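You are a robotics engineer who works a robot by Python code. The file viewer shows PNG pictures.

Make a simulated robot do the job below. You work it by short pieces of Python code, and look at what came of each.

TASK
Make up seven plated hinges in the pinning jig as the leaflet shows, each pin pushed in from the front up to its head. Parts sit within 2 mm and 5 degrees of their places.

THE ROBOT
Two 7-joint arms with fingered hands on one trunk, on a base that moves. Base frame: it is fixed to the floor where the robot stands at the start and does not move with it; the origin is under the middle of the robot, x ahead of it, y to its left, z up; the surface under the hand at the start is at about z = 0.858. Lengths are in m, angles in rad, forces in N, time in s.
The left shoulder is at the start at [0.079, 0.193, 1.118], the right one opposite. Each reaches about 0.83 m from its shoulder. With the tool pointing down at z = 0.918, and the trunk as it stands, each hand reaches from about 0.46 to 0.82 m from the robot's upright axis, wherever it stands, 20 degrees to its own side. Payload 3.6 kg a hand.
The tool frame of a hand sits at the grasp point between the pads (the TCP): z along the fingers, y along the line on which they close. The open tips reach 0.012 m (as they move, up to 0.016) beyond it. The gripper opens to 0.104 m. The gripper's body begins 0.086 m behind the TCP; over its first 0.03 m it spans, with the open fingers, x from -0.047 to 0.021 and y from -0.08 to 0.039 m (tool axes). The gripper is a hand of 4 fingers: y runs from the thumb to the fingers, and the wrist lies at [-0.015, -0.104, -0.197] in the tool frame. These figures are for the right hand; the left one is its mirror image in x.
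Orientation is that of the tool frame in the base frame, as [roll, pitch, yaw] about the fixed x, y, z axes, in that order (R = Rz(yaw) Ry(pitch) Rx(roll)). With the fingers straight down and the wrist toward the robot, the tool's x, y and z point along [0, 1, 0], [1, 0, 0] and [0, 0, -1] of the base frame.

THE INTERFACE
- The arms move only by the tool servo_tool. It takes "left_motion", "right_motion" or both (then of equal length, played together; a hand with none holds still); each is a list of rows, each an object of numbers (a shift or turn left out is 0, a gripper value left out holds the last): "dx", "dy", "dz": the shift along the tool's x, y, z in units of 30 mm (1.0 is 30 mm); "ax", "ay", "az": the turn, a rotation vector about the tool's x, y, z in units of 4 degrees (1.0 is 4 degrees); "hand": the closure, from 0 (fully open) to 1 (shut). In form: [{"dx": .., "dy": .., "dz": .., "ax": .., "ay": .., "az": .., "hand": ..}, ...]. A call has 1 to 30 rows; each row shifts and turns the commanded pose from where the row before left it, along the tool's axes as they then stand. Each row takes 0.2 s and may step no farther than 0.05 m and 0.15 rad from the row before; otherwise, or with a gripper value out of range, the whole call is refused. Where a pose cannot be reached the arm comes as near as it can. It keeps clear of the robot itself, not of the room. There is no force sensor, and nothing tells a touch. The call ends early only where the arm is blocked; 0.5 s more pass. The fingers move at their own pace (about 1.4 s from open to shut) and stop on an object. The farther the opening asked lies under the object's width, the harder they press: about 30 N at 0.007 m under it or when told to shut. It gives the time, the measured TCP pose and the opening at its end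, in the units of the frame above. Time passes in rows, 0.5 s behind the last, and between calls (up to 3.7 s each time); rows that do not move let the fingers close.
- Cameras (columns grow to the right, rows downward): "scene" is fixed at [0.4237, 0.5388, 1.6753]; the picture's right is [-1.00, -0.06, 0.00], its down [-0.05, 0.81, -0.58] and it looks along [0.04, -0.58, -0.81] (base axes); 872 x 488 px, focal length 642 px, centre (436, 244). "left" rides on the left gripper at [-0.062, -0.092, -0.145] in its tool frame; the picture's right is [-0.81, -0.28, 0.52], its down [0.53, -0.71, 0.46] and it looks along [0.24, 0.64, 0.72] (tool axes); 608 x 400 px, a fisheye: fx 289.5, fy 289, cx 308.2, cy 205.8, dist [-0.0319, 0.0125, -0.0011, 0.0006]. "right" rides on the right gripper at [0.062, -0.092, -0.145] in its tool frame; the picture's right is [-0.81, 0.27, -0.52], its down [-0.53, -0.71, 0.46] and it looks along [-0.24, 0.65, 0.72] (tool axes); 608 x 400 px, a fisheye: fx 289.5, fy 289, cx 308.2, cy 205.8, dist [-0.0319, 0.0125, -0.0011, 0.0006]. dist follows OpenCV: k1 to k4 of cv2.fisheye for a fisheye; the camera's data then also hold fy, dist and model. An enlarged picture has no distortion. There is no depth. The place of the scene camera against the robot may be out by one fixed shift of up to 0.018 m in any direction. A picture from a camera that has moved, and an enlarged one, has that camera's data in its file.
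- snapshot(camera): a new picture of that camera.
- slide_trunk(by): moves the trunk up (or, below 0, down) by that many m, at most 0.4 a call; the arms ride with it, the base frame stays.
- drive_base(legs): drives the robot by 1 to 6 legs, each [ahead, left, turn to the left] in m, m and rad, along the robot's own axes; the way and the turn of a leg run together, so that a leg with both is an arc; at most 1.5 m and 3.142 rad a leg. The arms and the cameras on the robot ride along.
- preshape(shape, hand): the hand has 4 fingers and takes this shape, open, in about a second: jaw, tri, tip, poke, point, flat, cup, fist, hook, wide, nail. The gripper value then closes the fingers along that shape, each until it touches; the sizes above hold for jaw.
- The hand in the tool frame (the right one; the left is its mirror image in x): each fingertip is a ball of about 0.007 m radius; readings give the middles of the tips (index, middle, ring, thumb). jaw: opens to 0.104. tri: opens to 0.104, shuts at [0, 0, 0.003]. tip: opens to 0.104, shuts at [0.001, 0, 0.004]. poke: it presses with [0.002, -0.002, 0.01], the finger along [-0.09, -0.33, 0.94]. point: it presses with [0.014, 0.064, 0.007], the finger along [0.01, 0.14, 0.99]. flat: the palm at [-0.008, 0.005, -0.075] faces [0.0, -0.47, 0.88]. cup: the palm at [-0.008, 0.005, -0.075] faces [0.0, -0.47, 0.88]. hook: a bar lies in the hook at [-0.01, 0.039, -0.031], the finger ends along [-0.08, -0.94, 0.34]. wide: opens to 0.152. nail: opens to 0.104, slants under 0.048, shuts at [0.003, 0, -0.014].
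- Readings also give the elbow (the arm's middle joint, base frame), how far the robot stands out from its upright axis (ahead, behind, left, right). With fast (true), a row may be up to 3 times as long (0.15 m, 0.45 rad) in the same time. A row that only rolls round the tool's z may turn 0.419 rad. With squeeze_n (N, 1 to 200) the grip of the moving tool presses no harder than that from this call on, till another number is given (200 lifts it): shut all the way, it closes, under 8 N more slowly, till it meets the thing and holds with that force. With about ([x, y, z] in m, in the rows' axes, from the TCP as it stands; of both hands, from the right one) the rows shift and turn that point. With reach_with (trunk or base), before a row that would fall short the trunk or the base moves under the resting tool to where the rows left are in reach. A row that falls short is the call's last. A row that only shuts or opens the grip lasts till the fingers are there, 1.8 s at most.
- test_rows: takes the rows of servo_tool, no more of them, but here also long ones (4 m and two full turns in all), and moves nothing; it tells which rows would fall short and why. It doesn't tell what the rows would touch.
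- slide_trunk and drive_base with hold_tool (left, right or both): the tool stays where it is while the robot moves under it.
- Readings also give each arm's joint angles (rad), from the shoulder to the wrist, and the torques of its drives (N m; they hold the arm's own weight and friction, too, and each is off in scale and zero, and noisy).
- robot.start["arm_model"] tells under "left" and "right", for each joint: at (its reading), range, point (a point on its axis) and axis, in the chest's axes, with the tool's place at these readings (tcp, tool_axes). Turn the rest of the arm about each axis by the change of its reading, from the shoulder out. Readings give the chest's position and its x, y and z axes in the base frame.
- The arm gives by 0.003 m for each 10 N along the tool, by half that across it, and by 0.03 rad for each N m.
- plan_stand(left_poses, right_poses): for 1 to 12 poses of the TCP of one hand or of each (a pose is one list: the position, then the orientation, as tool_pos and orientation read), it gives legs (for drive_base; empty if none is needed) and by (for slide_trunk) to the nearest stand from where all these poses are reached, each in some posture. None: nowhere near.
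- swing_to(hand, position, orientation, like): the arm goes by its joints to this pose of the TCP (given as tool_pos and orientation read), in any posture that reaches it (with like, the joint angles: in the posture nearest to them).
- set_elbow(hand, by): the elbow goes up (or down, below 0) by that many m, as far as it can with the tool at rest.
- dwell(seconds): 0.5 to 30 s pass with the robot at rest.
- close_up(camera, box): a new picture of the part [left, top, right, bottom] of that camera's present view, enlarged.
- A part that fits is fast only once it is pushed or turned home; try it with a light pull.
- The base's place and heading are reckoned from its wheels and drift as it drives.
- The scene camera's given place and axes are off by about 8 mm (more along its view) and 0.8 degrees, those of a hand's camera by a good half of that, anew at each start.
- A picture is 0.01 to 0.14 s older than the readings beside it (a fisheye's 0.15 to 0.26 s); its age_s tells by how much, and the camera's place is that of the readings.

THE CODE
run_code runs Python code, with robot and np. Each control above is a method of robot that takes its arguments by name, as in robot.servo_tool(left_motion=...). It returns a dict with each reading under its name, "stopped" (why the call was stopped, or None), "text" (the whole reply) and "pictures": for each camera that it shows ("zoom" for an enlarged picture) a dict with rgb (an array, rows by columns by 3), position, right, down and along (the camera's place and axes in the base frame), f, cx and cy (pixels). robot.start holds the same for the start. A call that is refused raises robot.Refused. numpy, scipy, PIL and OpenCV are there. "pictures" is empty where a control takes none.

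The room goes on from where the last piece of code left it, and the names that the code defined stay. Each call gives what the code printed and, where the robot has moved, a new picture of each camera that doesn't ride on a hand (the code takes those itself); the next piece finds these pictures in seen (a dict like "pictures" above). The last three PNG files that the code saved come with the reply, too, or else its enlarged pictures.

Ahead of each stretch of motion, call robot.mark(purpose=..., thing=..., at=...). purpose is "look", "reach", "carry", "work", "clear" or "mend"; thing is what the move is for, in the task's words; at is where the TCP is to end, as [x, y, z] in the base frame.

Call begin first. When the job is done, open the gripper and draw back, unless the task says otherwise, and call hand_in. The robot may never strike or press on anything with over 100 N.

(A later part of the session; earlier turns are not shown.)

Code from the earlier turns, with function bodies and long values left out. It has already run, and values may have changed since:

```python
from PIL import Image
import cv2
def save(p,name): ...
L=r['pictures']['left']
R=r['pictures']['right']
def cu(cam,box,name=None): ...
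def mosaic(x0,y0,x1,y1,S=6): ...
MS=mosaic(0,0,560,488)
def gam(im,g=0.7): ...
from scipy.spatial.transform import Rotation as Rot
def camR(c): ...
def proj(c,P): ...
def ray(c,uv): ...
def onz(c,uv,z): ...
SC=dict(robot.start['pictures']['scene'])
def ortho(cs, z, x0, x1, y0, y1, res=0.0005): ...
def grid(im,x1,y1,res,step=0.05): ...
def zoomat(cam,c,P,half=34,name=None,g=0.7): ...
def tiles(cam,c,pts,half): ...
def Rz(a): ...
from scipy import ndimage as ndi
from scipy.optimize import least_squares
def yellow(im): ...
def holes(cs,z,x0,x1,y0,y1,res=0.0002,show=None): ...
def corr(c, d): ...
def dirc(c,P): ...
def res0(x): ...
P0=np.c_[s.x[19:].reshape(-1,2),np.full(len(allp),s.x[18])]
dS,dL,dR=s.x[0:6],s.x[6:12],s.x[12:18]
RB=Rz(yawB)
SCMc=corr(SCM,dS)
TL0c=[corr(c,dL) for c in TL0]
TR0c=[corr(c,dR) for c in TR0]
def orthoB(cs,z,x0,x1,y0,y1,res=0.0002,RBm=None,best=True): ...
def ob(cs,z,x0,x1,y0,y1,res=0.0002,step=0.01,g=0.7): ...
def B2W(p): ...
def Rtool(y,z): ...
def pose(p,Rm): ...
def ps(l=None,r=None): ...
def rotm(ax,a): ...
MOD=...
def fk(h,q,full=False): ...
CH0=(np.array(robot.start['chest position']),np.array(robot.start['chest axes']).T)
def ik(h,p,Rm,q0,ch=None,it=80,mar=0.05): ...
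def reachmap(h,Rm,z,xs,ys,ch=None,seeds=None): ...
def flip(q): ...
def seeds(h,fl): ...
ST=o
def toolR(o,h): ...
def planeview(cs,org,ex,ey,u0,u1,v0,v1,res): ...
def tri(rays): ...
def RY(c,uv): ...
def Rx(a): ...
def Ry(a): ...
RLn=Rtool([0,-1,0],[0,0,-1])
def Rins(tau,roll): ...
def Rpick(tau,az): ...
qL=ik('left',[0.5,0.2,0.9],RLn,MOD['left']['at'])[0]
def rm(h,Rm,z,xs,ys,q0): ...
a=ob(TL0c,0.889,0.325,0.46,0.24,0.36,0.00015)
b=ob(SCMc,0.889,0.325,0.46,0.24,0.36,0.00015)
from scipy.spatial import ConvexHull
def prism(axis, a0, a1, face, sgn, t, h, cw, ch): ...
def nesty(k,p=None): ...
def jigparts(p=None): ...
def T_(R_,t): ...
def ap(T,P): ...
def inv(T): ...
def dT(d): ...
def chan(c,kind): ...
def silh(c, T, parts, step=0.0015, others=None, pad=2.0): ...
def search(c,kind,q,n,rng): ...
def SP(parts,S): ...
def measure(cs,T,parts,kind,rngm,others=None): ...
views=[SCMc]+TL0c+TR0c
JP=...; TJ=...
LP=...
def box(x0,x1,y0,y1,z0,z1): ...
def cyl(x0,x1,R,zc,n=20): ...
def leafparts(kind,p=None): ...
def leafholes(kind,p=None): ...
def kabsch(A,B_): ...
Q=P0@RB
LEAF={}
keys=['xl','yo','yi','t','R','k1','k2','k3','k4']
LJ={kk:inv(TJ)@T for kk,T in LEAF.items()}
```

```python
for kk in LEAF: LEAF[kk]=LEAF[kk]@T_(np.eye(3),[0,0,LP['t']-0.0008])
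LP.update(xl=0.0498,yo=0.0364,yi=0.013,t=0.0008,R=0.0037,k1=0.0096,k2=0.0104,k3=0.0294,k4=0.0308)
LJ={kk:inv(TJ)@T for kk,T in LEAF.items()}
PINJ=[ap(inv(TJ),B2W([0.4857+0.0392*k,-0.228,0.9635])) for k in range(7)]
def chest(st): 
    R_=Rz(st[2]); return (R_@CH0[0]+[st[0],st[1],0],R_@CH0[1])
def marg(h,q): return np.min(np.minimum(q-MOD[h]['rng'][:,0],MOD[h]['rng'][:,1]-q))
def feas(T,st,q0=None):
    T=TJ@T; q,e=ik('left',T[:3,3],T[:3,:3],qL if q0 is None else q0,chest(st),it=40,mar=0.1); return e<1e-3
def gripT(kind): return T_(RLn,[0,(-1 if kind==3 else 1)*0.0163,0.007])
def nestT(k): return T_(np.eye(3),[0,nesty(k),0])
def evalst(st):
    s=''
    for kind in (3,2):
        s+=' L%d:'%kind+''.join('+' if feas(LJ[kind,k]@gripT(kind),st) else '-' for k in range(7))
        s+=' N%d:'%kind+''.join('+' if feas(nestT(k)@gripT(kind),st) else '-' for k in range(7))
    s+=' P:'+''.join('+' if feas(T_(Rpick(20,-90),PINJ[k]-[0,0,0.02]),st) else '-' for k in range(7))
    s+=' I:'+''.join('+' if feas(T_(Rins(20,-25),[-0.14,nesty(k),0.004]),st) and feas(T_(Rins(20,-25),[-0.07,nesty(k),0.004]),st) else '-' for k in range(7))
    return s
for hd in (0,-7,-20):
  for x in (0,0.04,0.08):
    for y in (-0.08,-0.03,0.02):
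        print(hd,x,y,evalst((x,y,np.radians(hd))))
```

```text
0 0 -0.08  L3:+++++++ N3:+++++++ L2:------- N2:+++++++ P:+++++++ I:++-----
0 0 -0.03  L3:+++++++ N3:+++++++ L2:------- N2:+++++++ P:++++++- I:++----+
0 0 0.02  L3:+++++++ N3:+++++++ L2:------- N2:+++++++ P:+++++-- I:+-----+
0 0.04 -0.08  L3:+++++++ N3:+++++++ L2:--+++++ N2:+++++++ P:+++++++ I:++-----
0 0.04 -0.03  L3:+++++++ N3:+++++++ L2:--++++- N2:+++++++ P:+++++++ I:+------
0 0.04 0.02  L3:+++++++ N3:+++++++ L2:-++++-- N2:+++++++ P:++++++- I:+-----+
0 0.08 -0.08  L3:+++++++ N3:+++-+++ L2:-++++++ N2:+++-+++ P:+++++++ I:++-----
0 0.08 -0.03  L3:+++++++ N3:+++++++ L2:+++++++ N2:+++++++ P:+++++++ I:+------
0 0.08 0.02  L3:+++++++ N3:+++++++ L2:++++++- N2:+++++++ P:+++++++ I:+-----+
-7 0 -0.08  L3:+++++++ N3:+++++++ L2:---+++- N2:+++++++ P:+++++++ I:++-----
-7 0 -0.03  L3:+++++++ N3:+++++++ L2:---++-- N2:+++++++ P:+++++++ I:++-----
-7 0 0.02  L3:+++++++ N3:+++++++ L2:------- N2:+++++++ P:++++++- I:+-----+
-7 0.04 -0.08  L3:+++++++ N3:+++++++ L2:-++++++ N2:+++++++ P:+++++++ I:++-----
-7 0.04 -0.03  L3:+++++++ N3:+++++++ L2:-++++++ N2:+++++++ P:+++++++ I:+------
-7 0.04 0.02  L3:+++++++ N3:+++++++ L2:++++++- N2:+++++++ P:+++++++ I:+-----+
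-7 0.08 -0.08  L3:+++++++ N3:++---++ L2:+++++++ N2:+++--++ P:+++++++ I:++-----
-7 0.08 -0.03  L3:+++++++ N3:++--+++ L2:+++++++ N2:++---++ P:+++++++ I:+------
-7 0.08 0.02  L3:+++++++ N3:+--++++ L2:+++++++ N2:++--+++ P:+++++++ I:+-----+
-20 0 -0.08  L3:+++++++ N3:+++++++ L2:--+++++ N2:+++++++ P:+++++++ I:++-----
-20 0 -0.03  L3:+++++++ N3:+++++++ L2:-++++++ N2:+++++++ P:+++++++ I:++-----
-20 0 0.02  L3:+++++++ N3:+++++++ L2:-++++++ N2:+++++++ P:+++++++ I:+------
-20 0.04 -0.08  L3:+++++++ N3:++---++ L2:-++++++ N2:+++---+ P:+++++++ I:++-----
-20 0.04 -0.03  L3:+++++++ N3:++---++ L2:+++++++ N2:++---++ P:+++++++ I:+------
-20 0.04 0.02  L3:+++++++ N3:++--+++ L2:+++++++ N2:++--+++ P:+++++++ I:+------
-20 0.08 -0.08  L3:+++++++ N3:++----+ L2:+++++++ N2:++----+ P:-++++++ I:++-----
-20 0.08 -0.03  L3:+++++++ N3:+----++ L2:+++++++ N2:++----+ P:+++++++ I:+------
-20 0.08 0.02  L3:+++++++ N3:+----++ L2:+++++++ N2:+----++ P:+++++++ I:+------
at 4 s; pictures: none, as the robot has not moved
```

```python
def Tread(o,h): return T_(toolR(o,h),np.array(o[h+'_tool_pos']))
def Tcam(c): return T_(Rot.from_matrix(camR(c)).as_matrix(),c['position'])
def withT(c,T):
    c2=dict(c); c2['position']=T[:3,3].copy(); c2['right'],c2['down'],c2['along']=T[:3,0].copy(),T[:3,1].copy(),T[:3,2].copy(); return c2
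CMD={h:Tread(ST,h) for h in('left','right')}
def lerpT(A,B_,t): return T_(A[:3,:3]@Rot.from_rotvec(t*Rot.from_matrix(A[:3,:3].T@B_[:3,:3]).as_rotvec()).as_matrix(),A[:3,3]*(1-t)+B_[:3,3]*t)
def dist(A,B_): return np.linalg.norm(A[:3,3]-B_[:3,3]),np.linalg.norm(Rot.from_matrix(A[:3,:3].T@B_[:3,:3]).as_rotvec())
def path(A,wps,v=0.04,w=0.12,blend=0.03,n=None):
    # wps: T or (T,v). returns poses, one per row, eased, corners rounded
    Ts=[A]; dur=[]
    for x in wps:
        T,vv=(x if isinstance(x,tuple) else (x,v)); d,a=dist(Ts[-1],T); Ts.append(T); dur.append(max(d/vv,a/w,1e-3))
    cum=np.r_[0,np.cumsum(dur)]
    def at(s):
        s=min(max(s,0),cum[-1]); i=min(np.searchsorted(cum,s,side='right')-1,len(dur)-1); return lerpT(Ts[i],Ts[i+1],(s-cum[i])/dur[i])
    win=min(1.6,cum[-1]); N=int(np.ceil(cum[-1]+win-1e-6)) if n is None else n; N=max(N,1); out=[]
    for k in range(1,N+1):
        s=k*(cum[-1]+win)/N; S=[at(s-win*u) for u in np.linspace(0,1,7)]
        out.append(T_(Rot.from_matrix([T[:3,:3] for T in S]).mean().as_matrix(),np.mean([T[:3,3] for T in S],0)))
    out[-1]=Ts[-1]; return out
def torows(A,poses,hands=None):
    rows=[]
    for i,T in enumerate(poses):
        D=inv(A)@T; d=D[:3,3]/0.03; a=Rot.from_matrix(D[:3,:3]).as_rotvec()/np.radians(4)
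        r=dict(dx=float(d[0]),dy=float(d[1]),dz=float(d[2]),ax=float(a[0]),ay=float(a[1]),az=float(a[2]))
        if hands is not None and hands[i] is not None: r['hand']=float(hands[i])
        rows.append(r); A=T
    return rows
def rep(o,h):
    T=Tread(o,h); D=inv(CMD[h])@T; e=CMD[h][:3,:3]@D[:3,3]
    print(h,'t=%.1f'%o['time_s'],'J',(inv(TJ)@T)[:3,3]*1000,'err mm',np.round(e*1000,2),'deg',np.round(np.degrees(CMD[h][:3,:3]@Rot.from_matrix(D[:3,:3]).as_rotvec()),2),'w',o[h+'_grip_width'],'stopped',o['stopped'])
def run(pl=None,pr=None,hl=None,hr=None,**kw):
    global ST
    n=max(len(pl or []),len(pr or [])); i=0
    while i<n:
        a={}; last={}
        for h,p,hh in (('left',pl,hl),('right',pr,hr)):
            if p:
                p=p+[p[-1]]*(n-len(p)); hh=None if hh is None else list(hh)+[None]*(n-len(hh))
                a[h+'_motion']=torows(CMD[h],p[i:i+30],None if hh is None else hh[i:i+30]); last[h]=p[i:i+30][-1]
        ST=robot.servo_tool(**a,**kw); CMD.update(last); i+=30
        if ST['stopped']: print(ST['text']); break
    for h,p in (('left',pl),('right',pr)):
        if p: rep(ST,h)
    return ST
def test(pl=None,pr=None):
    a={}
    if pl: a['left_motion']=torows(CMD['left'],pl[:30])
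    if pr: a['right_motion']=torows(CMD['right'],pr[:30])
    t=robot.test_rows(**a)['text']; print(t); return t
XN={h:inv(Tread(robot.start,h))@Tcam(c) for h,c in (('left',L),('right',R))}
def simq(h,poses,q,ch):
    out=[]
    for T in poses:
        q,e=ik(h,T[:3,3],T[:3,:3],q,ch); out.append((e,marg(h,q)))
    return q,np.array(out)
for p,yaw,roll in (([0.33,-0.45,1.10],30,35),([0.36,-0.47,1.10],35,20),([0.38,-0.47,1.10],35,0),([0.36,-0.45,1.08],45,30),([0.36,-0.45,1.08],60,30)):
    T=T_(Rx(np.radians(roll))@Rz(np.radians(yaw))@CMD['right'][:3,:3],p)
    q,o_=simq('right',path(CMD['right'],[T]),MOD['right']['at'],CH0)
    c=withT(R,T_(Rz(np.radians(-5)),[0.06,-0.01,0])@T@XN['right'])
    print(p,yaw,roll,o_[:,0].max().round(4),o_[:,1].min().round(2),q,'cam J',ap(inv(TJ),c['position']),[proj(c,ap(TJ,[-0.06,nesty(k),0])).round() for k in (0,3,6)])
```

```text
[0.33, -0.45, 1.1] 30 35 0.0934 0.05 [ 2.9171  1.918  -1.5508  1.839  -0.9639  1.6308 -2.952 ] cam J [-0.0965 -0.5646  0.3328] [array([ 88., 179.]), array([106., 221.]), array([147., 299.])]
[0.36, -0.47, 1.1] 35 20 0.1241 0.05 [ 2.9171  1.7883 -1.5529  1.8977 -1.1516  1.6498 -2.952 ] cam J [-0.0669 -0.5584  0.3452] [array([ 82., 103.]), array([ 87., 150.]), array([108., 240.])]
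[0.38, -0.47, 1.1] 35 0 0.1144 0.05 [ 1.0413  1.3009  0.485   1.9866 -1.4579  1.9571 -2.952 ] cam J [-0.0484 -0.5083  0.3546] [array([76.,  5.]), array([71., 60.]), array([ 77., 168.])]
[0.36, -0.45, 1.08] 45 30 0.1549 0.05 [ 2.9171  1.8614 -1.5976  1.9578 -1.0326  1.5395 -2.952 ] cam J [-0.0642 -0.5777  0.3045] [array([117., 137.]), array([118., 179.]), array([129., 261.])]
[0.36, -0.45, 1.08] 60 30 0.2076 0.05 [ 2.9171  1.8335 -1.5511  2.0107 -0.9748  1.5447 -2.952 ] cam J [-0.0543 -0.6012  0.2908] [array([162., 134.]), array([155., 170.]), array([145., 245.])]
at 4 s; pictures: none, as the robot has not moved
```

```python
STD=(0.06,-0.01,np.radians(-5)); chS=chest(STD)
def fkW(h,q,ch):
    p,Rm,pts,axs=fk(h,q,True); return T_(ch[1]@Rm,ch[1]@p+ch[0]),pts@ch[1].T+ch[0]
mouths=ap(TJ,[[-0.06,nesty(k),0.004] for k in (0,3,6)])
def cost(q,qref):
    T,pts=fkW('right',q,chS); c=withT(R,T@XN['right']); uv=proj(c,mouths); cj=ap(inv(TJ),c['position'])
    hand=ap(inv(TJ)@T,box(-0.047,0.024,-0.06,0.06,-0.12,0.01))
    r=[(uv[:,0]-215)/70,(uv[:,1]-190)/90,[(cj[0]+0.08)/0.04,(cj[1]+0.46)/0.04,(cj[2]-0.22)/0.04],
       np.maximum(0,0.14-hand[:,2])/0.005,np.maximum(0,hand[:,1]+0.36)/0.005,np.maximum(0,0.16-ap(inv(TJ),pts[3:])[:,2])/0.01,(q-qref)*0.5,
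       np.maximum(0,0.2-np.minimum(q-MOD['right']['rng'][:,0],MOD['right']['rng'][:,1]-q))/0.02]
    return np.concatenate(r)
rng=np.random.default_rng(0)
for qref in (MOD['right']['at'],flip(MOD['right']['at'])):
    res=[]
    for i in range(6):
        s=least_squares(cost,qref+rng.normal(0,0.4,7),args=(qref,)); res.append((s.cost,s.x))
    res.sort(key=lambda a:a[0])
    for cst,q in res[:1]+res[-1:]:
        T,pts=fkW('right',q,chS); c=withT(R,T@XN['right'])
        print(round(cst,1),q,'TCP J',ap(inv(TJ),T[:3,3]),'y',T[:3,1],'z',T[:3,2],'cam',ap(inv(TJ),c['position']),proj(c,mouths).round().tolist(),'elbow',pts[3],'wrist',pts[5])
```

```text
3.7 [ 1.605   2.3625 -1.1563  2.0586 -0.354   1.8074 -1.6097] TCP J [-0.147  -0.37    0.2038] y [-0.2485  0.0339 -0.968 ] z [0.1246 0.9922 0.0028] cam [-0.0648 -0.5157  0.277 ] [[168.0, 251.0], [180.0, 210.0], [214.0, 120.0]] elbow [-0.0692 -0.431   1.2284] wrist [ 0.1921 -0.5521  1.1985]
8.2 [-0.2257  1.1824  1.3584  1.825  -0.7327  1.7964 -2.8036] TCP J [-0.0512 -0.4038  0.1938] y [ 0.9395  0.2797 -0.1975] z [-0.3424  0.7584 -0.5547] cam [-0.0766 -0.5066  0.3426] [[161.0, 195.0], [201.0, 224.0], [285.0, 278.0]] elbow [ 0.0359 -0.5018  1.0479] wrist [ 0.2656 -0.5872  1.202 ]
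4.0 [ 2.0667  2.2761 -1.2892  2.0749  2.6651 -1.8089  1.6403] TCP J [-0.1304 -0.3698  0.1994] y [-0.0071 -0.0014 -0.9999] z [ 0.118   0.993  -0.0023] cam [-0.0677 -0.5146  0.2914] [[189.0, 257.0], [210.0, 218.0], [260.0, 137.0]] elbow [-0.08   -0.4477  1.1358] wrist [ 0.1841 -0.5504  1.1947]
5.3 [ 0.1586  1.274   1.0093  1.7492  2.3252 -1.7602 -0.9357] TCP J [ 0.0151 -0.4231  0.1684] y [0.365  0.8745 0.3194] z [ 0.1178  0.2969 -0.9476] cam [-0.0805 -0.5349  0.2766] [[221.0, 88.0], [204.0, 126.0], [173.0, 210.0]] elbow [ 0.0836 -0.512   1.0491] wrist [ 0.3123 -0.5823  1.2121]
at 4 s; pictures: none, as the robot has not moved
```

```python
robot.mark(purpose='reach',thing='hinge leaves',at=[0.616,0.164,1.087])
ST=robot.drive_base(legs=[[0.06,-0.01,float(np.radians(-5))]]); print(ST['text'])
for h in CMD: CMD[h]=Tread(ST,h)
qpark=np.array([-0.2257,1.1824,1.3584,1.825,-0.7327,1.7964,-2.8036])
def CH(o): return (np.array(o['chest position']),Rot.from_matrix(np.array(o['chest axes']).T).as_matrix())
Tpark,_=fkW('right',qpark,CH(ST))
pr=path(CMD['right'],[Tpark]); print(len(pr)); test(pr=pr)
```

```text
time_s: 5.4
left_tool_pos: [0.6143, 0.162, 1.086]
left_orientation: [3.141, 0.0, 1.485]
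left_grip_width: 0.0517
left_shape: tri
left_fingertips: [[-0.009, 0.0333, 0.0043], [0.0096, 0.0327, 0.0039], [0.0255, -0.0075, -0.0559], [-0.0003, -0.0345, 0.0034]]
left_joint angles: [1.826, 0.744, -0.56, 1.908, 1.004, -1.974, 0.702]
left_joint torques: [13.28, 1.7, 5.41, -0.11, -0.43, 0.45, 0.09]
left_elbow: [0.4075, 0.3524, 1.0712]
right_tool_pos: [0.5216, -0.2507, 1.1056]
right_orientation: [3.141, 0.0, 1.485]
right_grip_width: 0.034
right_shape: nail
right_fingertips: [[0.0021, 0.0237, -0.0151], [-0.0086, -0.0044, -0.0476], [-0.0265, -0.007, -0.0551], [0.0016, -0.0249, -0.0146]]
right_joint angles: [1.983, 0.845, -0.698, 2.096, -1.913, 1.991, -2.189]
right_joint torques: [11.94, 0.1, 4.57, -0.3, -0.3, -0.54, 0.07]
right_elbow: [0.3214, -0.4483, 1.1103]
trunk travel left (down, up): [-0.35, 0.186]
robot x, y, heading: [0.055, -0.0153, -0.081]
stands out: [0.606, 0.274, 0.471, 0.491]
chest position: [0.1209, -0.0181, 1.1282]
chest axes: [[0.8486, -0.0732, -0.5239], [0.0859, 0.9963, -0.0001], [0.522, -0.0449, 0.8517]]
11
every row is in reach
right fingertips at the last pose, as now bent (base frame): [[0.323, -0.404, 1.088], [0.308, -0.444, 1.103], [0.308, -0.46, 1.095], [0.277, -0.419, 1.099]]
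at 5 s; pictures: scene
```

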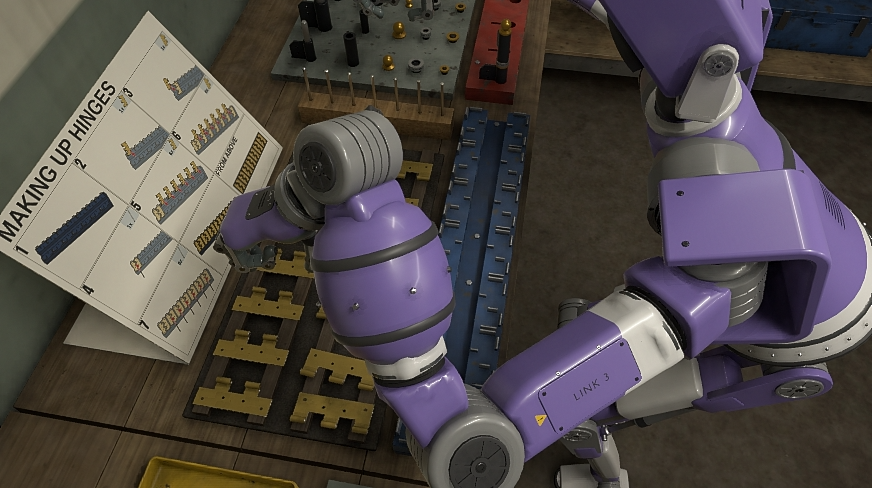

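```python
DX={'left':dL.copy(),'right':dR.copy()}
JPARTS=jigparts(); LPARTS={2:leafparts(2),3:leafparts(3)}
SJ=inv(TJ)@Tcam(SCMc)     # scene camera in the jig frame
TJ0=TJ.copy()
def shoot(h,targets,half=45):
    # pictures of camera h about jig-frame targets; returns tiles posed in the jig frame, and the nominal pose
    if h=='scene': c0=withT(SC,SJ); Tn=None
    else:
        c0=robot.snapshot(camera=h)['pictures'][h]; Tn=Tcam(c0); c0=withT(c0,inv(TJ)@Tn@dT(DX[h]))
    hs=half if isinstance(half,(list,tuple)) else [half]*len(targets)
    out=[withT(zoomat(h,c0,P,hh),Tcam(c0)) for P,hh in zip(targets,hs)]
    return dict(h=h,full=c0,t=out,Tn=Tn)
def findholes(cs,T,kind,rng=0.001):
    out=[]; res=0.0001; n=int((rng+0.0032)/res); g=(np.arange(-n,n+1)*res); U,V=np.meshgrid(g,g,indexing='ij')
    for hp in leafholes(kind):
        hp=hp*[1,1,0.5]; P=ap(T,hp+np.stack([U,V,0*U],-1)); best=None
        for c in cs:
            if (P[n,n]-c['position'])@c['along']<0.03: continue
            uv=proj(c,P[::2*n,::2*n]); h,w=c['rgb'].shape[:2]
            if uv.min()>1 and uv[...,0].max()<w-2 and uv[...,1].max()<h-2 and (best is None or c['f']>best['f']): best=c
        if best is None: continue
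        uv=proj(best,P).astype(np.float32); im=cv2.remap(chan(best,'leaf'),uv[...,0],uv[...,1],cv2.INTER_LINEAR)
        top=np.percentile(im,75)
        if top<20: continue
        lab,m=ndi.label(im<0.62*top); cand=[]
        for i in range(1,m+1):
            a=lab==i; A=a.sum()*res*res*1e6
            if 4<A<17 and not(a[0].any() or a[-1].any() or a[:,0].any() or a[:,-1].any()):
                a=ndi.binary_dilation(a,iterations=4); wv=np.clip((0.8*top-im)/(0.35*top),0,1)*a
                u,v=(wv*U).sum()/wv.sum(),(wv*V).sum()/wv.sum(); cand.append((np.hypot(u,v),u,v))
        if cand and min(cand)[0]<rng+0.0005:
            _,u,v=min(cand); out.append((best,hp,proj(best,ap(T,hp+[u,v,0]))))
    return out
def fitobj(cs,T,objs,rngs=(0.003,0.001,0.0005),prior=(0.003,0.02),occl=None,piv=None,verbose=True,free=None):
    # objs: list of (kind,T_local); kind 'jig',2,3 ; fits the pose T of the group in the tiles' frame
    T0=T.copy(); piv=np.zeros(3) if piv is None else np.asarray(piv); Pv=T_(np.eye(3),piv)
    pr_=np.r_[[prior[0]]*3,[prior[1]]*3] if len(prior)==2 else np.array(prior)
    for rg in rngs:
        E=[];Hs=[]
        for kind,Tl in objs:
            parts=JPARTS if kind=='jig' else LPARTS[kind]
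            for c,S,tg,sc in measure(cs,T@Tl,parts,'jig' if kind=='jig' else 'leaf',rg,others=occl): E.append((c,ap(Tl,SP(parts,S)),tg,S[:,4:6],sc,int(kind=='jig')))
            if kind!='jig':
                for c,hp,uv in findholes(cs,T@Tl,kind,rg): Hs.append((c,ap(Tl,hp),uv,c['f']/((ap(T@Tl,hp)-c['position'])@c['along'])))
        sg=max(0.0001,rg*0.15)
        def rs(x):
            Tx=T@Pv@dT(x[:6])@inv(Pv); D=inv(Pv)@inv(T0)@Tx@Pv
            r=[(((proj(c,ap(Tx,P))-tg)*n).sum(1)/sc-x[6+j])/sg for c,P,tg,n,sc,j in E]
            r+=[np.repeat((proj(c,ap(Tx,P))-uv)/sc/sg*1.5,6) for c,P,uv,sc in Hs]
            r.append(np.repeat(np.r_[D[:3,3],Rot.from_matrix(D[:3,:3]).as_rotvec()]/pr_,4)); r.append(np.repeat(x[6:]/0.0003,4))
            return np.concatenate(r)
        s=least_squares(rs,np.zeros(8),loss='soft_l1',x_scale=0.001); T=T@Pv@dT(s.x[:6])@inv(Pv)
    D=inv(Pv)@inv(T0)@T@Pv
    if verbose: print('  fit n=%d holes=%d med=%.3fmm'%(sum(len(e[1]) for e in E),len(Hs),np.median(np.abs(s.fun))*sg*1000),'d',np.round(D[:3,3]*1000,2),np.round(np.degrees(Rot.from_matrix(D[:3,:3]).as_rotvec()),2),'bias',np.round(s.x[6:]*1000,2))
    return T
KNOWN=dict(LJ)   # leaves at rest, jig frame
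LOG=[]; STAND=1
def register(sh,rngs=(0.002,0.0008,0.0005),occl=None,piv=None,prior=(0.003,0.01),log=True,leaves=True):
    objs=[('jig',np.eye(4))]+([(k[0],T) for k,T in KNOWN.items()] if leaves else [])
    T=fitobj(sh['t'],np.eye(4),objs,rngs,prior,occl,piv)
    Tc=inv(T)@Tcam(sh['full']); sh['full']=withT(sh['full'],Tc); sh['t']=[withT(c,Tc) for c in sh['t']]; sh['Tc']=Tc
    if log and sh['Tn'] is not None: LOG.append((STAND,sh['h'],sh['Tn'],Tc))
    return T
def draw(c,objs,g=0.7):
    im=gam(c['rgb'],g).copy()
    for kind,T,col in objs:
        parts=JPARTS if kind=='jig' else LPARTS[kind]; S=silh(c,T,parts,step=0.001)
        for q in S[:,6:8]: cv2.circle(im,(int(q[0]*16),int(q[1]*16)),10,col,-1,cv2.LINE_AA,4)
    return im
def show(ims,name='a.png'):
    h=max(i.shape[0] for i in ims); Image.fromarray(np.hstack([np.pad(i,((0,h-i.shape[0]),(0,0),(0,0))) for i in ims])).save(name)
def world(): return [('jig',np.eye(4),(255,0,0))]+[(k[0],T,(0,255,255)) for k,T in KNOWN.items()]
LOG.append((0,'left',Tcam(L),inv(TJ0)@Tcam(corr(L,dL)))); LOG.append((0,'right',Tcam(R),inv(TJ0)@Tcam(corr(R,dR))))
shL=shoot('left',[[0.27,0.15,-0.014],[0.27,0.0,-0.014],[0.15,0.2,-0.014],[0.15,0.05,-0.014]],55)
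T=register(shL,(0.005,0.002,0.0008,0.0005),piv=[0.2,0.1,0])
shR=shoot('right',[[0.27,-0.13,-0.014],[0.27,0.03,-0.014],[0.15,-0.1,-0.014],[0.15,0.05,-0.014],[0.02,-0.1,0]],55)
T=register(shR,(0.005,0.002,0.0008,0.0005),piv=[0.2,0.1,0])
show([draw(shL['t'][2],world()),draw(shR['t'][4],world())])
```

```text
fit n=2159 holes=38 med=0.076mm d [ 0.1  -0.84  0.49] [-0.01 -0.03 -0.07] bias [0.18 0.14]
  fit n=3788 holes=46 med=0.097mm d [0.37 0.05 1.74] [ 0.03 -0.09  0.01] bias [0.25 0.04]
at 5 s; pictures: a.png
```

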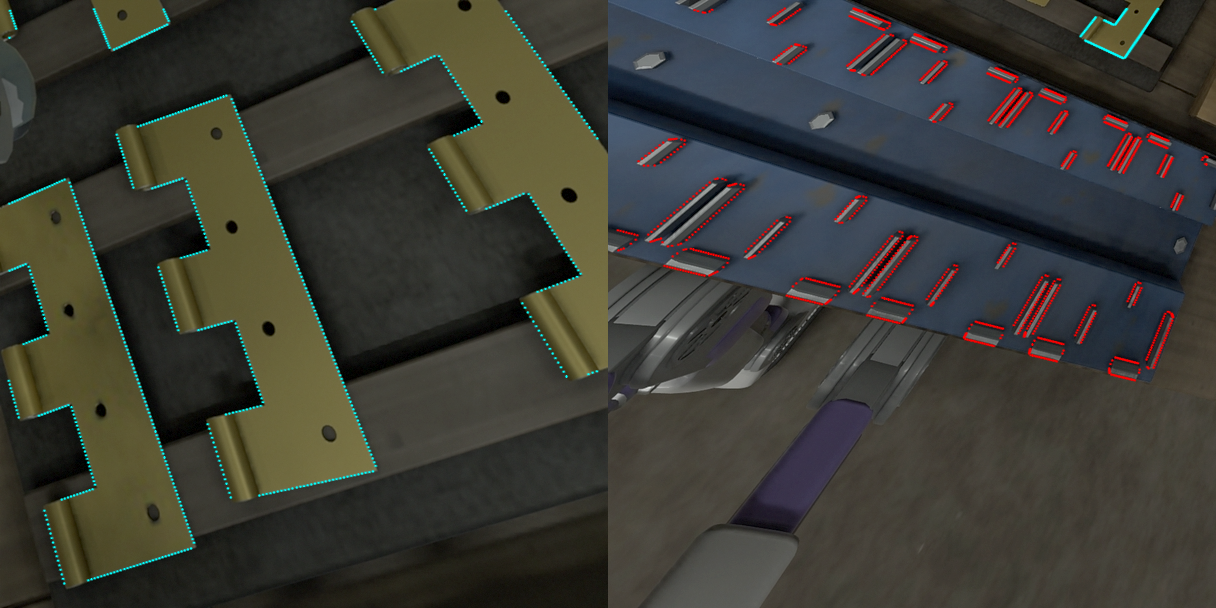

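```python
def Xc(h): return XN[h]@dT(DX[h])
def toolJ(sh): return sh['Tc']@inv(Xc(sh['h']))
# map from jig frame to my commanded-pose bookkeeping, per hand
OFF={}
def sync(sh): OFF[sh['h']]=CMD[sh['h']]@inv(toolJ(sh))
sync(shL); sync(shR)
def up(T,dz,dx=0,dy=0): return T_(np.eye(3),[dx,dy,dz])@T
def cl(w): return 1-w/0.104
G=LJ[3,0]@gripT(3)
pl=path(CMD['left'],[OFF['left']@up(G,0.045)]); print(len(pl))
t=test(pl=pl)
if 'every row' in t:
    robot.mark(purpose='reach',thing='three-knuckle leaf',at=list(map(float,(OFF['left']@G)[:3,3])))
    n=len(pl); pr=path(CMD['right'],[Tpark],n=n)
    run(pl,pr,hl=[cl(0.047)]+[None]*(n-1))
    print(ST['text'])
    shL=shoot('left',[[0.14,0.27,-0.014],[0.15,0.2,-0.014],[0.04,0.25,0],[0.27,0.17,-0.014]],60)
    T=register(shL,(0.008,0.003,0.001,0.0005),piv=[0.14,0.27,0],prior=(0.005,0.02))
    show([draw(shL['t'][0],world()),gam(shL['full']['rgb'])])
```

```text
15
every row is in reach
left fingertips at the last pose, as now bent (base frame): [[0.555, 0.214, 0.923], [0.573, 0.212, 0.923], [0.594, 0.25, 0.982], [0.572, 0.279, 0.924]]
left t=8.8 J [141.9583 269.0867  37.0224] err mm [ 0.01 -0.15  0.27] deg [ 0.07  0.04 -0.4 ] w 0.0466 stopped None
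right t=8.8 J [ -51.1968 -407.189   191.9347] err mm [-0.2  -0.78 -2.07] deg [ 0.05  0.01 -0.26] w 0.0341 stopped None
time_s: 8.8
left_tool_pos: [0.5672, 0.2459, 0.9271]
left_orientation: [3.141, 0.001, -0.125]
left_grip_width: 0.0466
left_shape: tri
left_fingertips: [[-0.0089, 0.0303, 0.0041], [0.0091, 0.0295, 0.0041], [0.0255, -0.0075, -0.0559], [-0.0003, -0.0326, 0.003]]
left_joint angles: [1.438, 0.998, -0.515, 1.527, 1.81, -1.768, -1.157]
left_joint torques: [11.98, 6.3, 6.24, 1.13, 0.62, 0.02, 0.1]
left_elbow: [0.3355, 0.4116, 1.0205]
right_tool_pos: [0.2958, -0.4029, 1.0822]
right_orientation: [-2.8, -0.942, 1.577]
right_grip_width: 0.0341
right_shape: nail
right_fingertips: [[0.0021, 0.0237, -0.0151], [-0.0086, -0.0044, -0.0476], [-0.0265, -0.007, -0.0551], [0.0016, -0.0249, -0.0146]]
right_joint angles: [2.264, 1.958, -1.381, 1.824, -0.578, 1.635, -3.011]
right_joint torques: [0.25, -2.57, 6.77, 0.28, 1.06, -0.43, -0.01]
right_elbow: [0.0079, -0.5022, 1.1093]
left joints allow a turn about the tool's z of: [1.92, -3.84]
right joints allow a turn about the tool's z of: [1.222, 0.0]
trunk travel left (down, up): [-0.35, 0.186]
robot x, y, heading: [0.0553, -0.0153, -0.081]
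stands out: [0.551, 0.274, 0.529, 0.635]
chest position: [0.1219, -0.0187, 1.126]
chest axes: [[0.8471, -0.0731, -0.5263], [0.086, 0.9963, 0.0], [0.5244, -0.0453, 0.8503]]
  fit n=42 holes=0 med=0.040mm d [ 0.73  3.19 -1.72] [ 0.37  1.68 -0.46] bias [0.23 0.03]
at 9 s; pictures: scene, a.png
```

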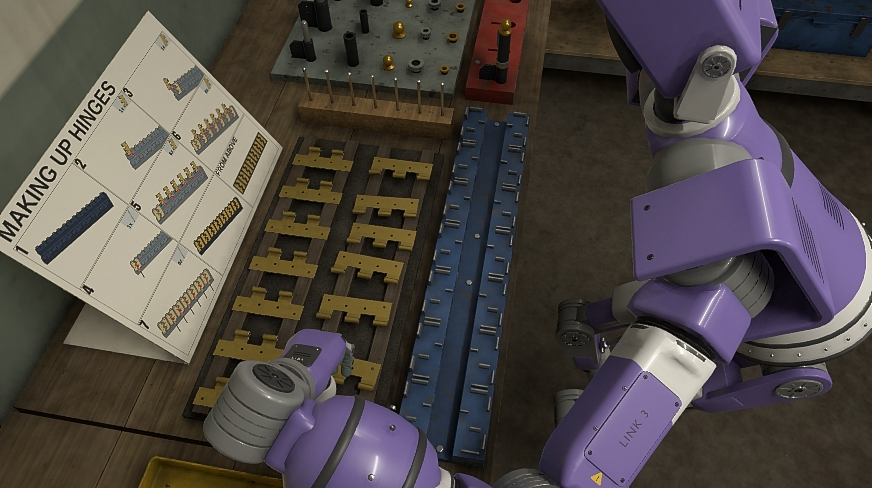

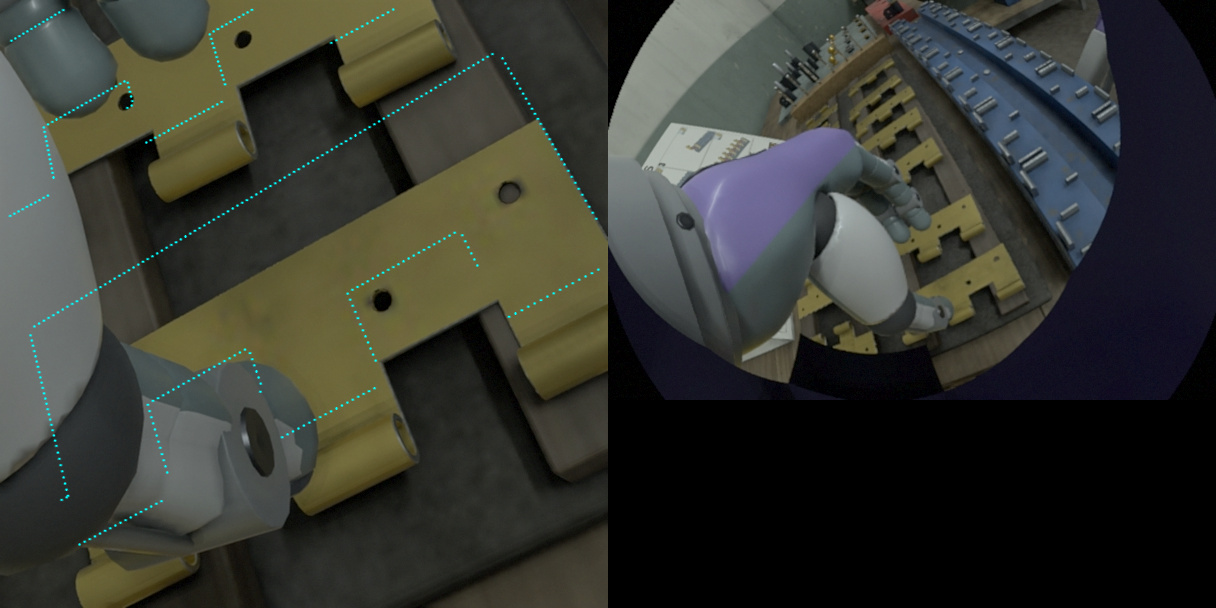

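```python
LOG.pop()
def coarse(sh,ctr,z,rad=0.09,rng=0.02,leaves=None):
    res=0.0005; c=sh['full']; I3=np.eye(3)
    im=orthoB([c],z,ctr[0]-rad-rng,ctr[0]+rad+rng,ctr[1]-rad-rng,ctr[1]+rad+rng,res,I3).astype(np.float32); Y=np.clip((im[...,0]+im[...,1])/2-im[...,2],0,40)
    n=int(round(2*rad/res)); tm=np.zeros((n,n),np.float32)
    for k,T in (leaves or KNOWN).items():
        if abs(T[2,3]-z)>0.006: continue
        for V in LPARTS[k[0]]:
            P=ap(T,V); P=c['position']+(P-c['position'])*((z-c['position'][2])/(P[:,2]-c['position'][2]))[:,None]
            uv=np.c_[(ctr[1]+rad-P[:,1])/res,(ctr[0]+rad-P[:,0])/res]; cv2.fillConvexPoly(tm,cv2.convexHull(uv.astype(np.int32)),1)
    m=cv2.matchTemplate(Y,tm,cv2.TM_CCOEFF_NORMED); _,mx,_,(u,v)=cv2.minMaxLoc(m)
    d=np.array([rng-v*res,rng-u*res,0]); Tc=T_(I3,-d)@Tcam(c); sh['full']=withT(c,Tc); sh['t']=[withT(t,Tc) for t in sh['t']]
    print('  coarse',d*1000,round(mx,2))
Tc=inv(TJ)@shL['Tn']@dT(DX['left']); shL['full']=withT(shL['full'],Tc); shL['t']=[withT(t,Tc) for t in shL['t']]
coarse(shL,[0.14,0.23],-0.014)
T=register(shL,(0.003,0.0015,0.0008,0.0005),piv=[0.14,0.27,0],prior=(0.005,0.02))
show([draw(shL['t'][0],world()),draw(shL['t'][2],world())])
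shR=shoot('right',[[0.0,-0.2,0],[0.0,-0.05,0],[0.13,-0.1,-0.014],[0.14,0.05,-0.014],[0.0,0.15,0]],40)
coarse(shR,[0.15,-0.08],-0.014)
T=register(shR,(0.003,0.0015,0.0008,0.0005),piv=[0.05,-0.1,0],prior=(0.005,0.02))
show([draw(shR['t'][0],world()),gam(shR['full']['rgb'])],'b.png')
for st,h,Tn,Tc in LOG: print(st,h,(inv(TJ0)@Tn)[:3,3],Tc[:3,3])
```

```text
coarse [-1.5 16.5  0. ] 0.67
  fit n=411 holes=8 med=0.058mm d [ 2.37 -2.39 -5.7 ] [ 0.53  0.35 -0.74] bias [0.3  0.07]
  coarse [3.  5.5 0. ] 0.91
  fit n=4183 holes=37 med=0.121mm d [-5.21 -9.91  5.64] [ 0.24 -0.27  0.05] bias [0.39 0.02]
0 left [0.0339 0.168  0.3405] [0.0345 0.1683 0.3376]
0 right [ 0.0102 -0.13    0.3591] [ 0.0107 -0.1301  0.3629]
1 left [0.1098 0.1247 0.3399] [0.1105 0.1256 0.3366]
1 right [ 0.0605 -0.1696  0.3597] [ 0.0611 -0.1696  0.3622]
1 left [0.0797 0.3615 0.1792] [0.077  0.3476 0.181 ]
1 right [-0.0755 -0.5086  0.3418] [-0.07   -0.5053  0.3403]
at 9 s; pictures: a.png, b.png
```

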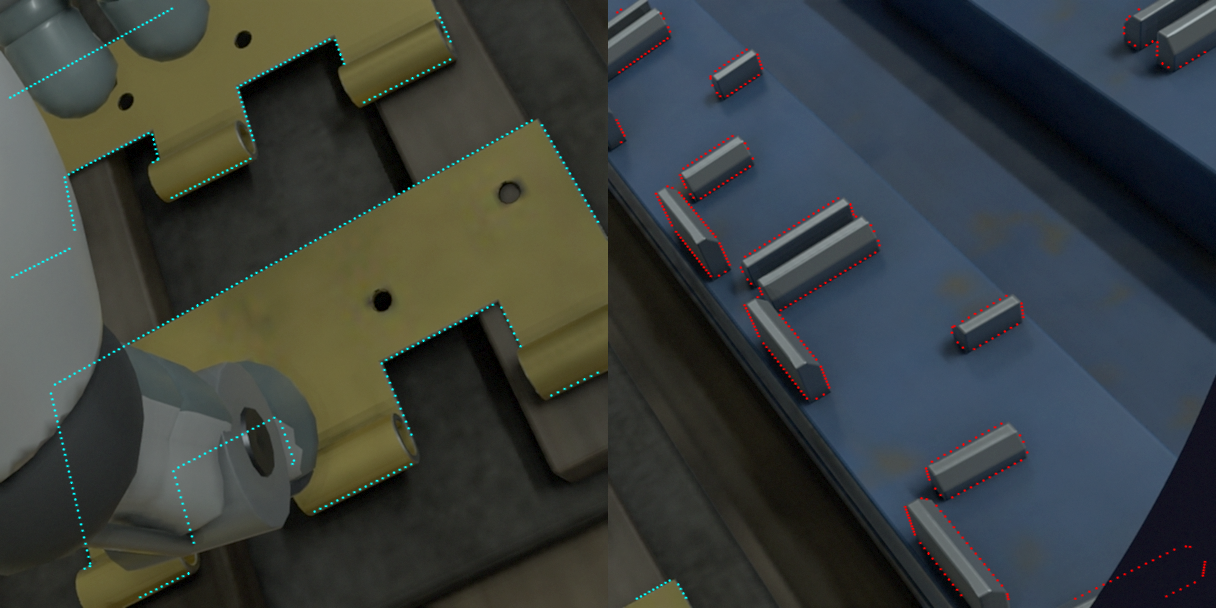

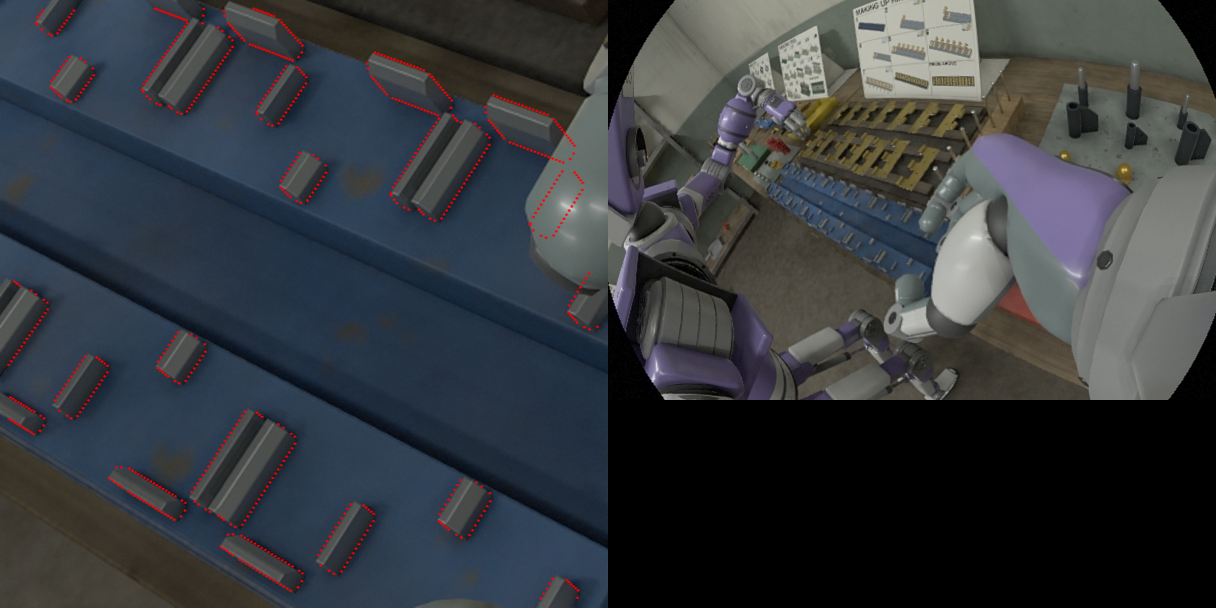

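```python
def tipsJ(Tt,o,h='left'): return ap(Tt,np.array(o[h+'_fingertips']))
Ta=inv(TJ)@Tread(ST,'left'); Tb=toolJ(shL); print(Ta[:3,3],Tb[:3,3],np.degrees(Rot.from_matrix(Tb[:3,:3]@Ta[:3,:3].T).as_rotvec()))
def circ(im,c,P,r,col):
    u,v=proj(c,P); cv2.circle(im,(int(u*16),int(v*16)),int(16*r*c['f']/((P-c['position'])@c['along'])),col,1,cv2.LINE_AA,4)
def zJ(h,sh,P,half): return withT(zoomat(h,sh['full'],P,half),Tcam(sh['full']))
shS=dict(h='scene',full=withT(SC,SJ))
ctr=Tb[:3,3]
zs=[zJ('left',shL,ctr,70),zJ('right',shR,ctr,25),zJ('scene',shS,ctr,41)]
ims=[]
for c in zs:
    im=draw(c,world())
    for i in (0,1,3):
        circ(im,c,tipsJ(Ta,ST)[i],0.007,(255,0,0)); circ(im,c,tipsJ(Tb,ST)[i],0.007,(0,255,0))
    ims.append(im)
print([c['f'] for c in zs])
show(ims[:2]); show(ims[2:],'b.png')
```

```text
[0.142  0.2691 0.037 ] [0.1415 0.2571 0.0411] [-0.4669 -0.4342  0.84  ]
[1142.9, 2268.1, 3820.3]
at 9 s; pictures: a.png, b.png
```

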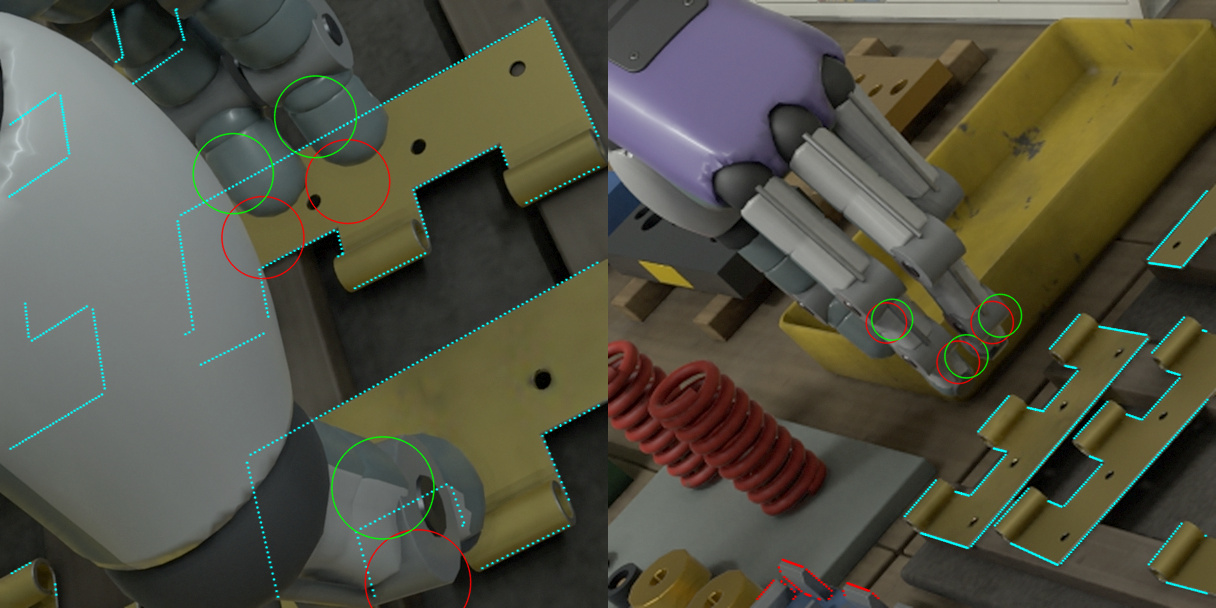

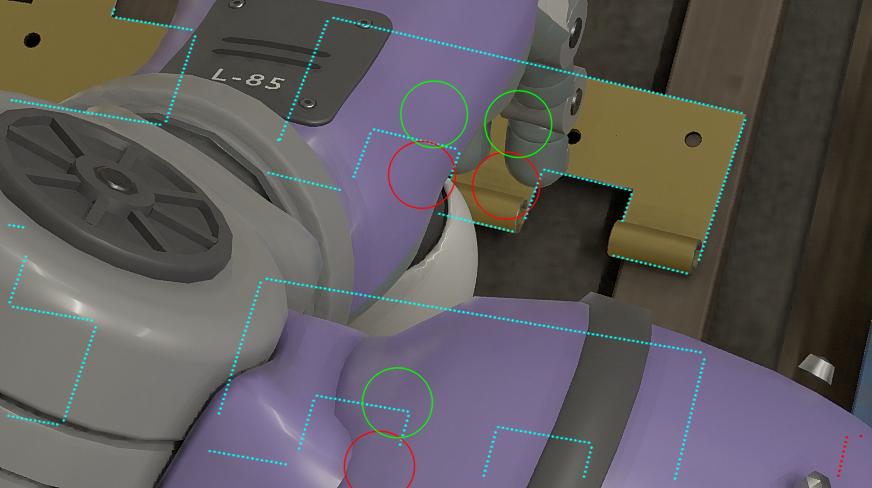

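```python
ims=[cv2.resize(gam(zs[1]['rgb'][250:430,230:430],0.6),None,fx=3,fy=3,interpolation=cv2.INTER_CUBIC),cv2.resize(gam(zs[2]['rgb'][40:220,420:620],0.6),None,fx=3,fy=3,interpolation=cv2.INTER_CUBIC)]
show(ims)
p,e=tri([RY(zs[0],(348,125)),RY(zs[2],(537,155)),RY(zs[1],(343,374))]); print(p,np.array(e)*1000,'reading',tipsJ(Ta,ST)[0],'vision',tipsJ(Tb,ST)[0])
p2,e=tri([RY(zs[0],(265,176)),RY(zs[1],(375,335))]); print(p2,np.array(e)*1000,'reading',tipsJ(Ta,ST)[1],'vision',tipsJ(Tb,ST)[1])
```

```text
[0.1274 0.2317 0.0354] [1.1276 0.453  1.1018] reading [0.1328 0.2388 0.0329] vision [0.1329 0.2267 0.0372]
[0.1444 0.2316 0.0361] [1.1892 1.1892] reading [0.1508 0.2395 0.0329] vision [0.1509 0.2277 0.0374]
at 9 s; pictures: a.png
```

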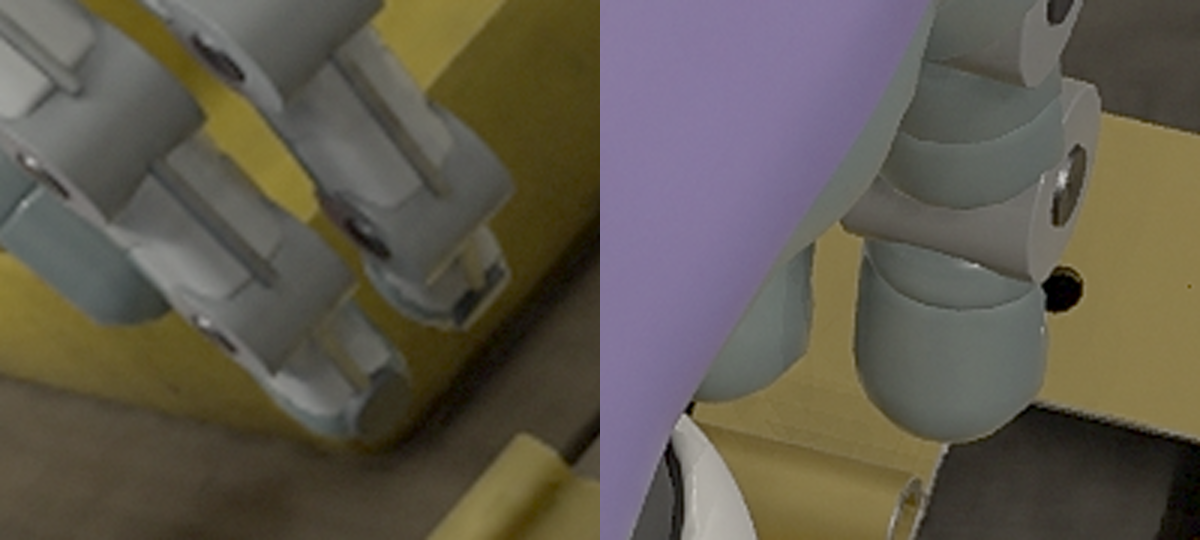

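```python
p3,e=tri([RY(zs[0],(430,487)),RY(zs[1],(268,336))]); print(p3,np.array(e)*1000,'reading',tipsJ(Ta,ST)[3],'vision',tipsJ(Tb,ST)[3])
TIPOBS=[(shL['Tc'].copy(),np.array(ST['left_fingertips'])[[0,1,3]],np.array([p,p2,p3]))]
def handeye(verbose=True,wt=0.0012):
    sts=sorted(set(l[0] for l in LOG))
    def rs(x):
        D={'left':x[0:6],'right':x[6:12]}; r=[]
        for st,h,Tn,Tc in LOG:
            i=sts.index(st); Tj=TJ0@dT(x[12:18])@dT(np.array([x[18+3*i],x[19+3*i],0,0,0,x[20+3*i]]))
            E=inv(Tj@Tc)@Tn@dT(D[h]); r.append(np.r_[E[:3,3]/0.001,Rot.from_matrix(E[:3,:3]).as_rotvec()/0.003])
        for Tc,tt,pp in TIPOBS: r.append((ap(Tc@inv(XN['left']@dT(D['left'])),tt)-pp).ravel()/wt)
        r+=[x[0:3]/0.004,x[3:6]/0.006,x[6:9]/0.004,x[9:12]/0.006,x[18:21]/1e-5]+[x[18+3*i:21+3*i]/[0.004,0.004,0.01] for i in range(1,len(sts))]
        return np.concatenate(r)
    s=least_squares(rs,np.zeros(18+3*len(sts)),x_scale=0.001); x=s.x
    if verbose:
        print('left',x[0:6],'right',x[6:12],'J',x[12:18],x[18:]); print(np.round(s.fun[:6*len(LOG)].reshape(-1,6)[-12:],1)); print(np.round(s.fun[6*len(LOG):6*len(LOG)+9*len(TIPOBS)].reshape(-1,3)*wt*1000,1))
    i=sts.index(STAND)
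    return {'left':x[0:6],'right':x[6:12]},TJ0@dT(x[12:18])@dT(np.array([x[18+3*i],x[19+3*i],0,0,0,x[20+3*i]]))
D_,T__=handeye()
```

```text
[0.1341 0.2925 0.0371] [0.4893 0.4893] reading [0.1419 0.3017 0.034 ] vision [0.141  0.2897 0.0379]
left [-0.0048 -0.0015  0.0068 -0.0039 -0.0042 -0.0035] right [ 0.0008 -0.0085  0.0043 -0.0045 -0.0036  0.0045] J [ 0.0069  0.0048 -0.0003  0.0008  0.0001  0.0026] [ 0.      0.      0.     -0.0006 -0.0006 -0.0048]
[[-1.   0.4 -1.3 -0.4 -1.  -0.1]
 [-0.4  0.7  2.4 -0.9  0.8  0.8]
 [-1.1 -0.2 -1.6 -0.8 -1.6 -1. ]
 [ 0.8 -1.   2.3  0.4  0.2 -0.1]
 [ 2.3  4.1  0.5 -0.8  3.   1.4]
 [-0.4  0.8 -5.   0.9 -0.8 -1.1]]
[[-0.1  1.   0.3]
 [ 1.   2.  -0.2]
 [ 1.6  3.1 -0.7]]
at 9 s; pictures: none, as the robot has not moved
```

```python
DX['right']=D_['right']; DX['left']=D_['left'].copy(); TJ=T__
Tc,tt,pp=TIPOBS[0]; wv=np.array([.25,.25,.5])
e=wv@(ap(Tc@inv(Xc('left')),tt)-pp); DX['left'][:3]+=Tc[:3,:3].T@e
print(DX['left'],(ap(Tc@inv(Xc('left')),tt)-pp)*1000)
def gripT(kind): return T_(RLn,[0,-0.0176 if kind==3 else 0.015,0.0054])
def shoot(h,targets,half=45,guess=None):
    if h=='scene': c0=withT(SC,SJ); Tn=None
    else:
        c0=robot.snapshot(camera=h)['pictures'][h]; Tn=Tcam(c0); c0=withT(c0,(inv(OFF[h])@CMD[h] if guess is None else guess)@Xc(h))
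    hs=half if isinstance(half,(list,tuple)) else [half]*len(targets)
    out=[withT(zoomat(h,c0,P,hh),Tcam(c0)) for P,hh in zip(targets,hs)]
    return dict(h=h,full=c0,t=out,Tn=Tn)
sync(shL); sync(shR)
def mv(wps,hand=None,h='left',v=0.04,w=0.12,**kw):
    w2=[((OFF[h]@x[0],x[1]) if isinstance(x,tuple) else OFF[h]@x) for x in wps]
    p=path(CMD[h],w2,v,w); hh=None if hand is None else [cl(hand)]+[None]*(len(p)-1)
    return run(pl=p,hl=hh,**kw) if h=='left' else run(pr=p,hr=hh,**kw)
def err(Tt,G): print('  at',np.round(Tt[:3,3]*1000,2),'off goal mm',np.round((Tt[:3,3]-G[:3,3])*1000,2),'deg',np.round(np.degrees(Rot.from_matrix(Tt[:3,:3]@G[:3,:3].T).as_rotvec()),2))
G=LJ[3,0]@gripT(3); err(toolJ(shL),G)
mv([up(G,0.014)],v=0.02)
shL=shoot('left',[[0.125,0.27,-0.014],[0.13,0.2,-0.014],[0.04,0.25,0],[0.03,0.15,0]],[75,50,50,45])
T=register(shL,(0.003,0.0015,0.0008,0.0005),piv=G[:3,3],prior=(0.003,0.01)); sync(shL); err(toolJ(shL),G)
zs=[shL['t'][0],zJ('right',shR,G[:3,3],22),zJ('scene',shS,G[:3,3],41)]
def drawtips(c,Tt,h='left'):
    im=draw(c,world())
    for i in (0,1,3): circ(im,c,tipsJ(Tt,ST,h)[i],0.007,(0,255,0))
    return im
ims=[drawtips(c,toolJ(shL)) for c in zs]; show(ims[:2]); show(ims[2:],'b.png')
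```

```text
[-0.0049  0.0008  0.0058 -0.0039 -0.0042 -0.0035] [[-1.1368 -1.3199  0.6672]
 [-0.0922 -0.3081  0.0863]
 [ 0.5859  0.8276 -0.3729]]
  at [135.06 260.77  40.01] off goal mm [-6.72 -7.77 49.9 ] deg [-0.46 -0.2   0.2 ]
left t=10.0 J [142.8821 274.2115   0.7356] err mm [ 1.31  0.72 -0.26] deg [ 0.13 -0.05  0.02] w 0.0466 stopped None
  fit n=304 holes=4 med=0.049mm d [-0.28 -1.23 -0.7 ] [-0.38 -0.5   0.5 ] bias [0.26 0.03]
  at [142.19 269.67   4.82] off goal mm [ 0.41  1.13 14.71] deg [ 0.38  0.5  -0.5 ]
at 10 s; pictures: scene, a.png, b.png
```

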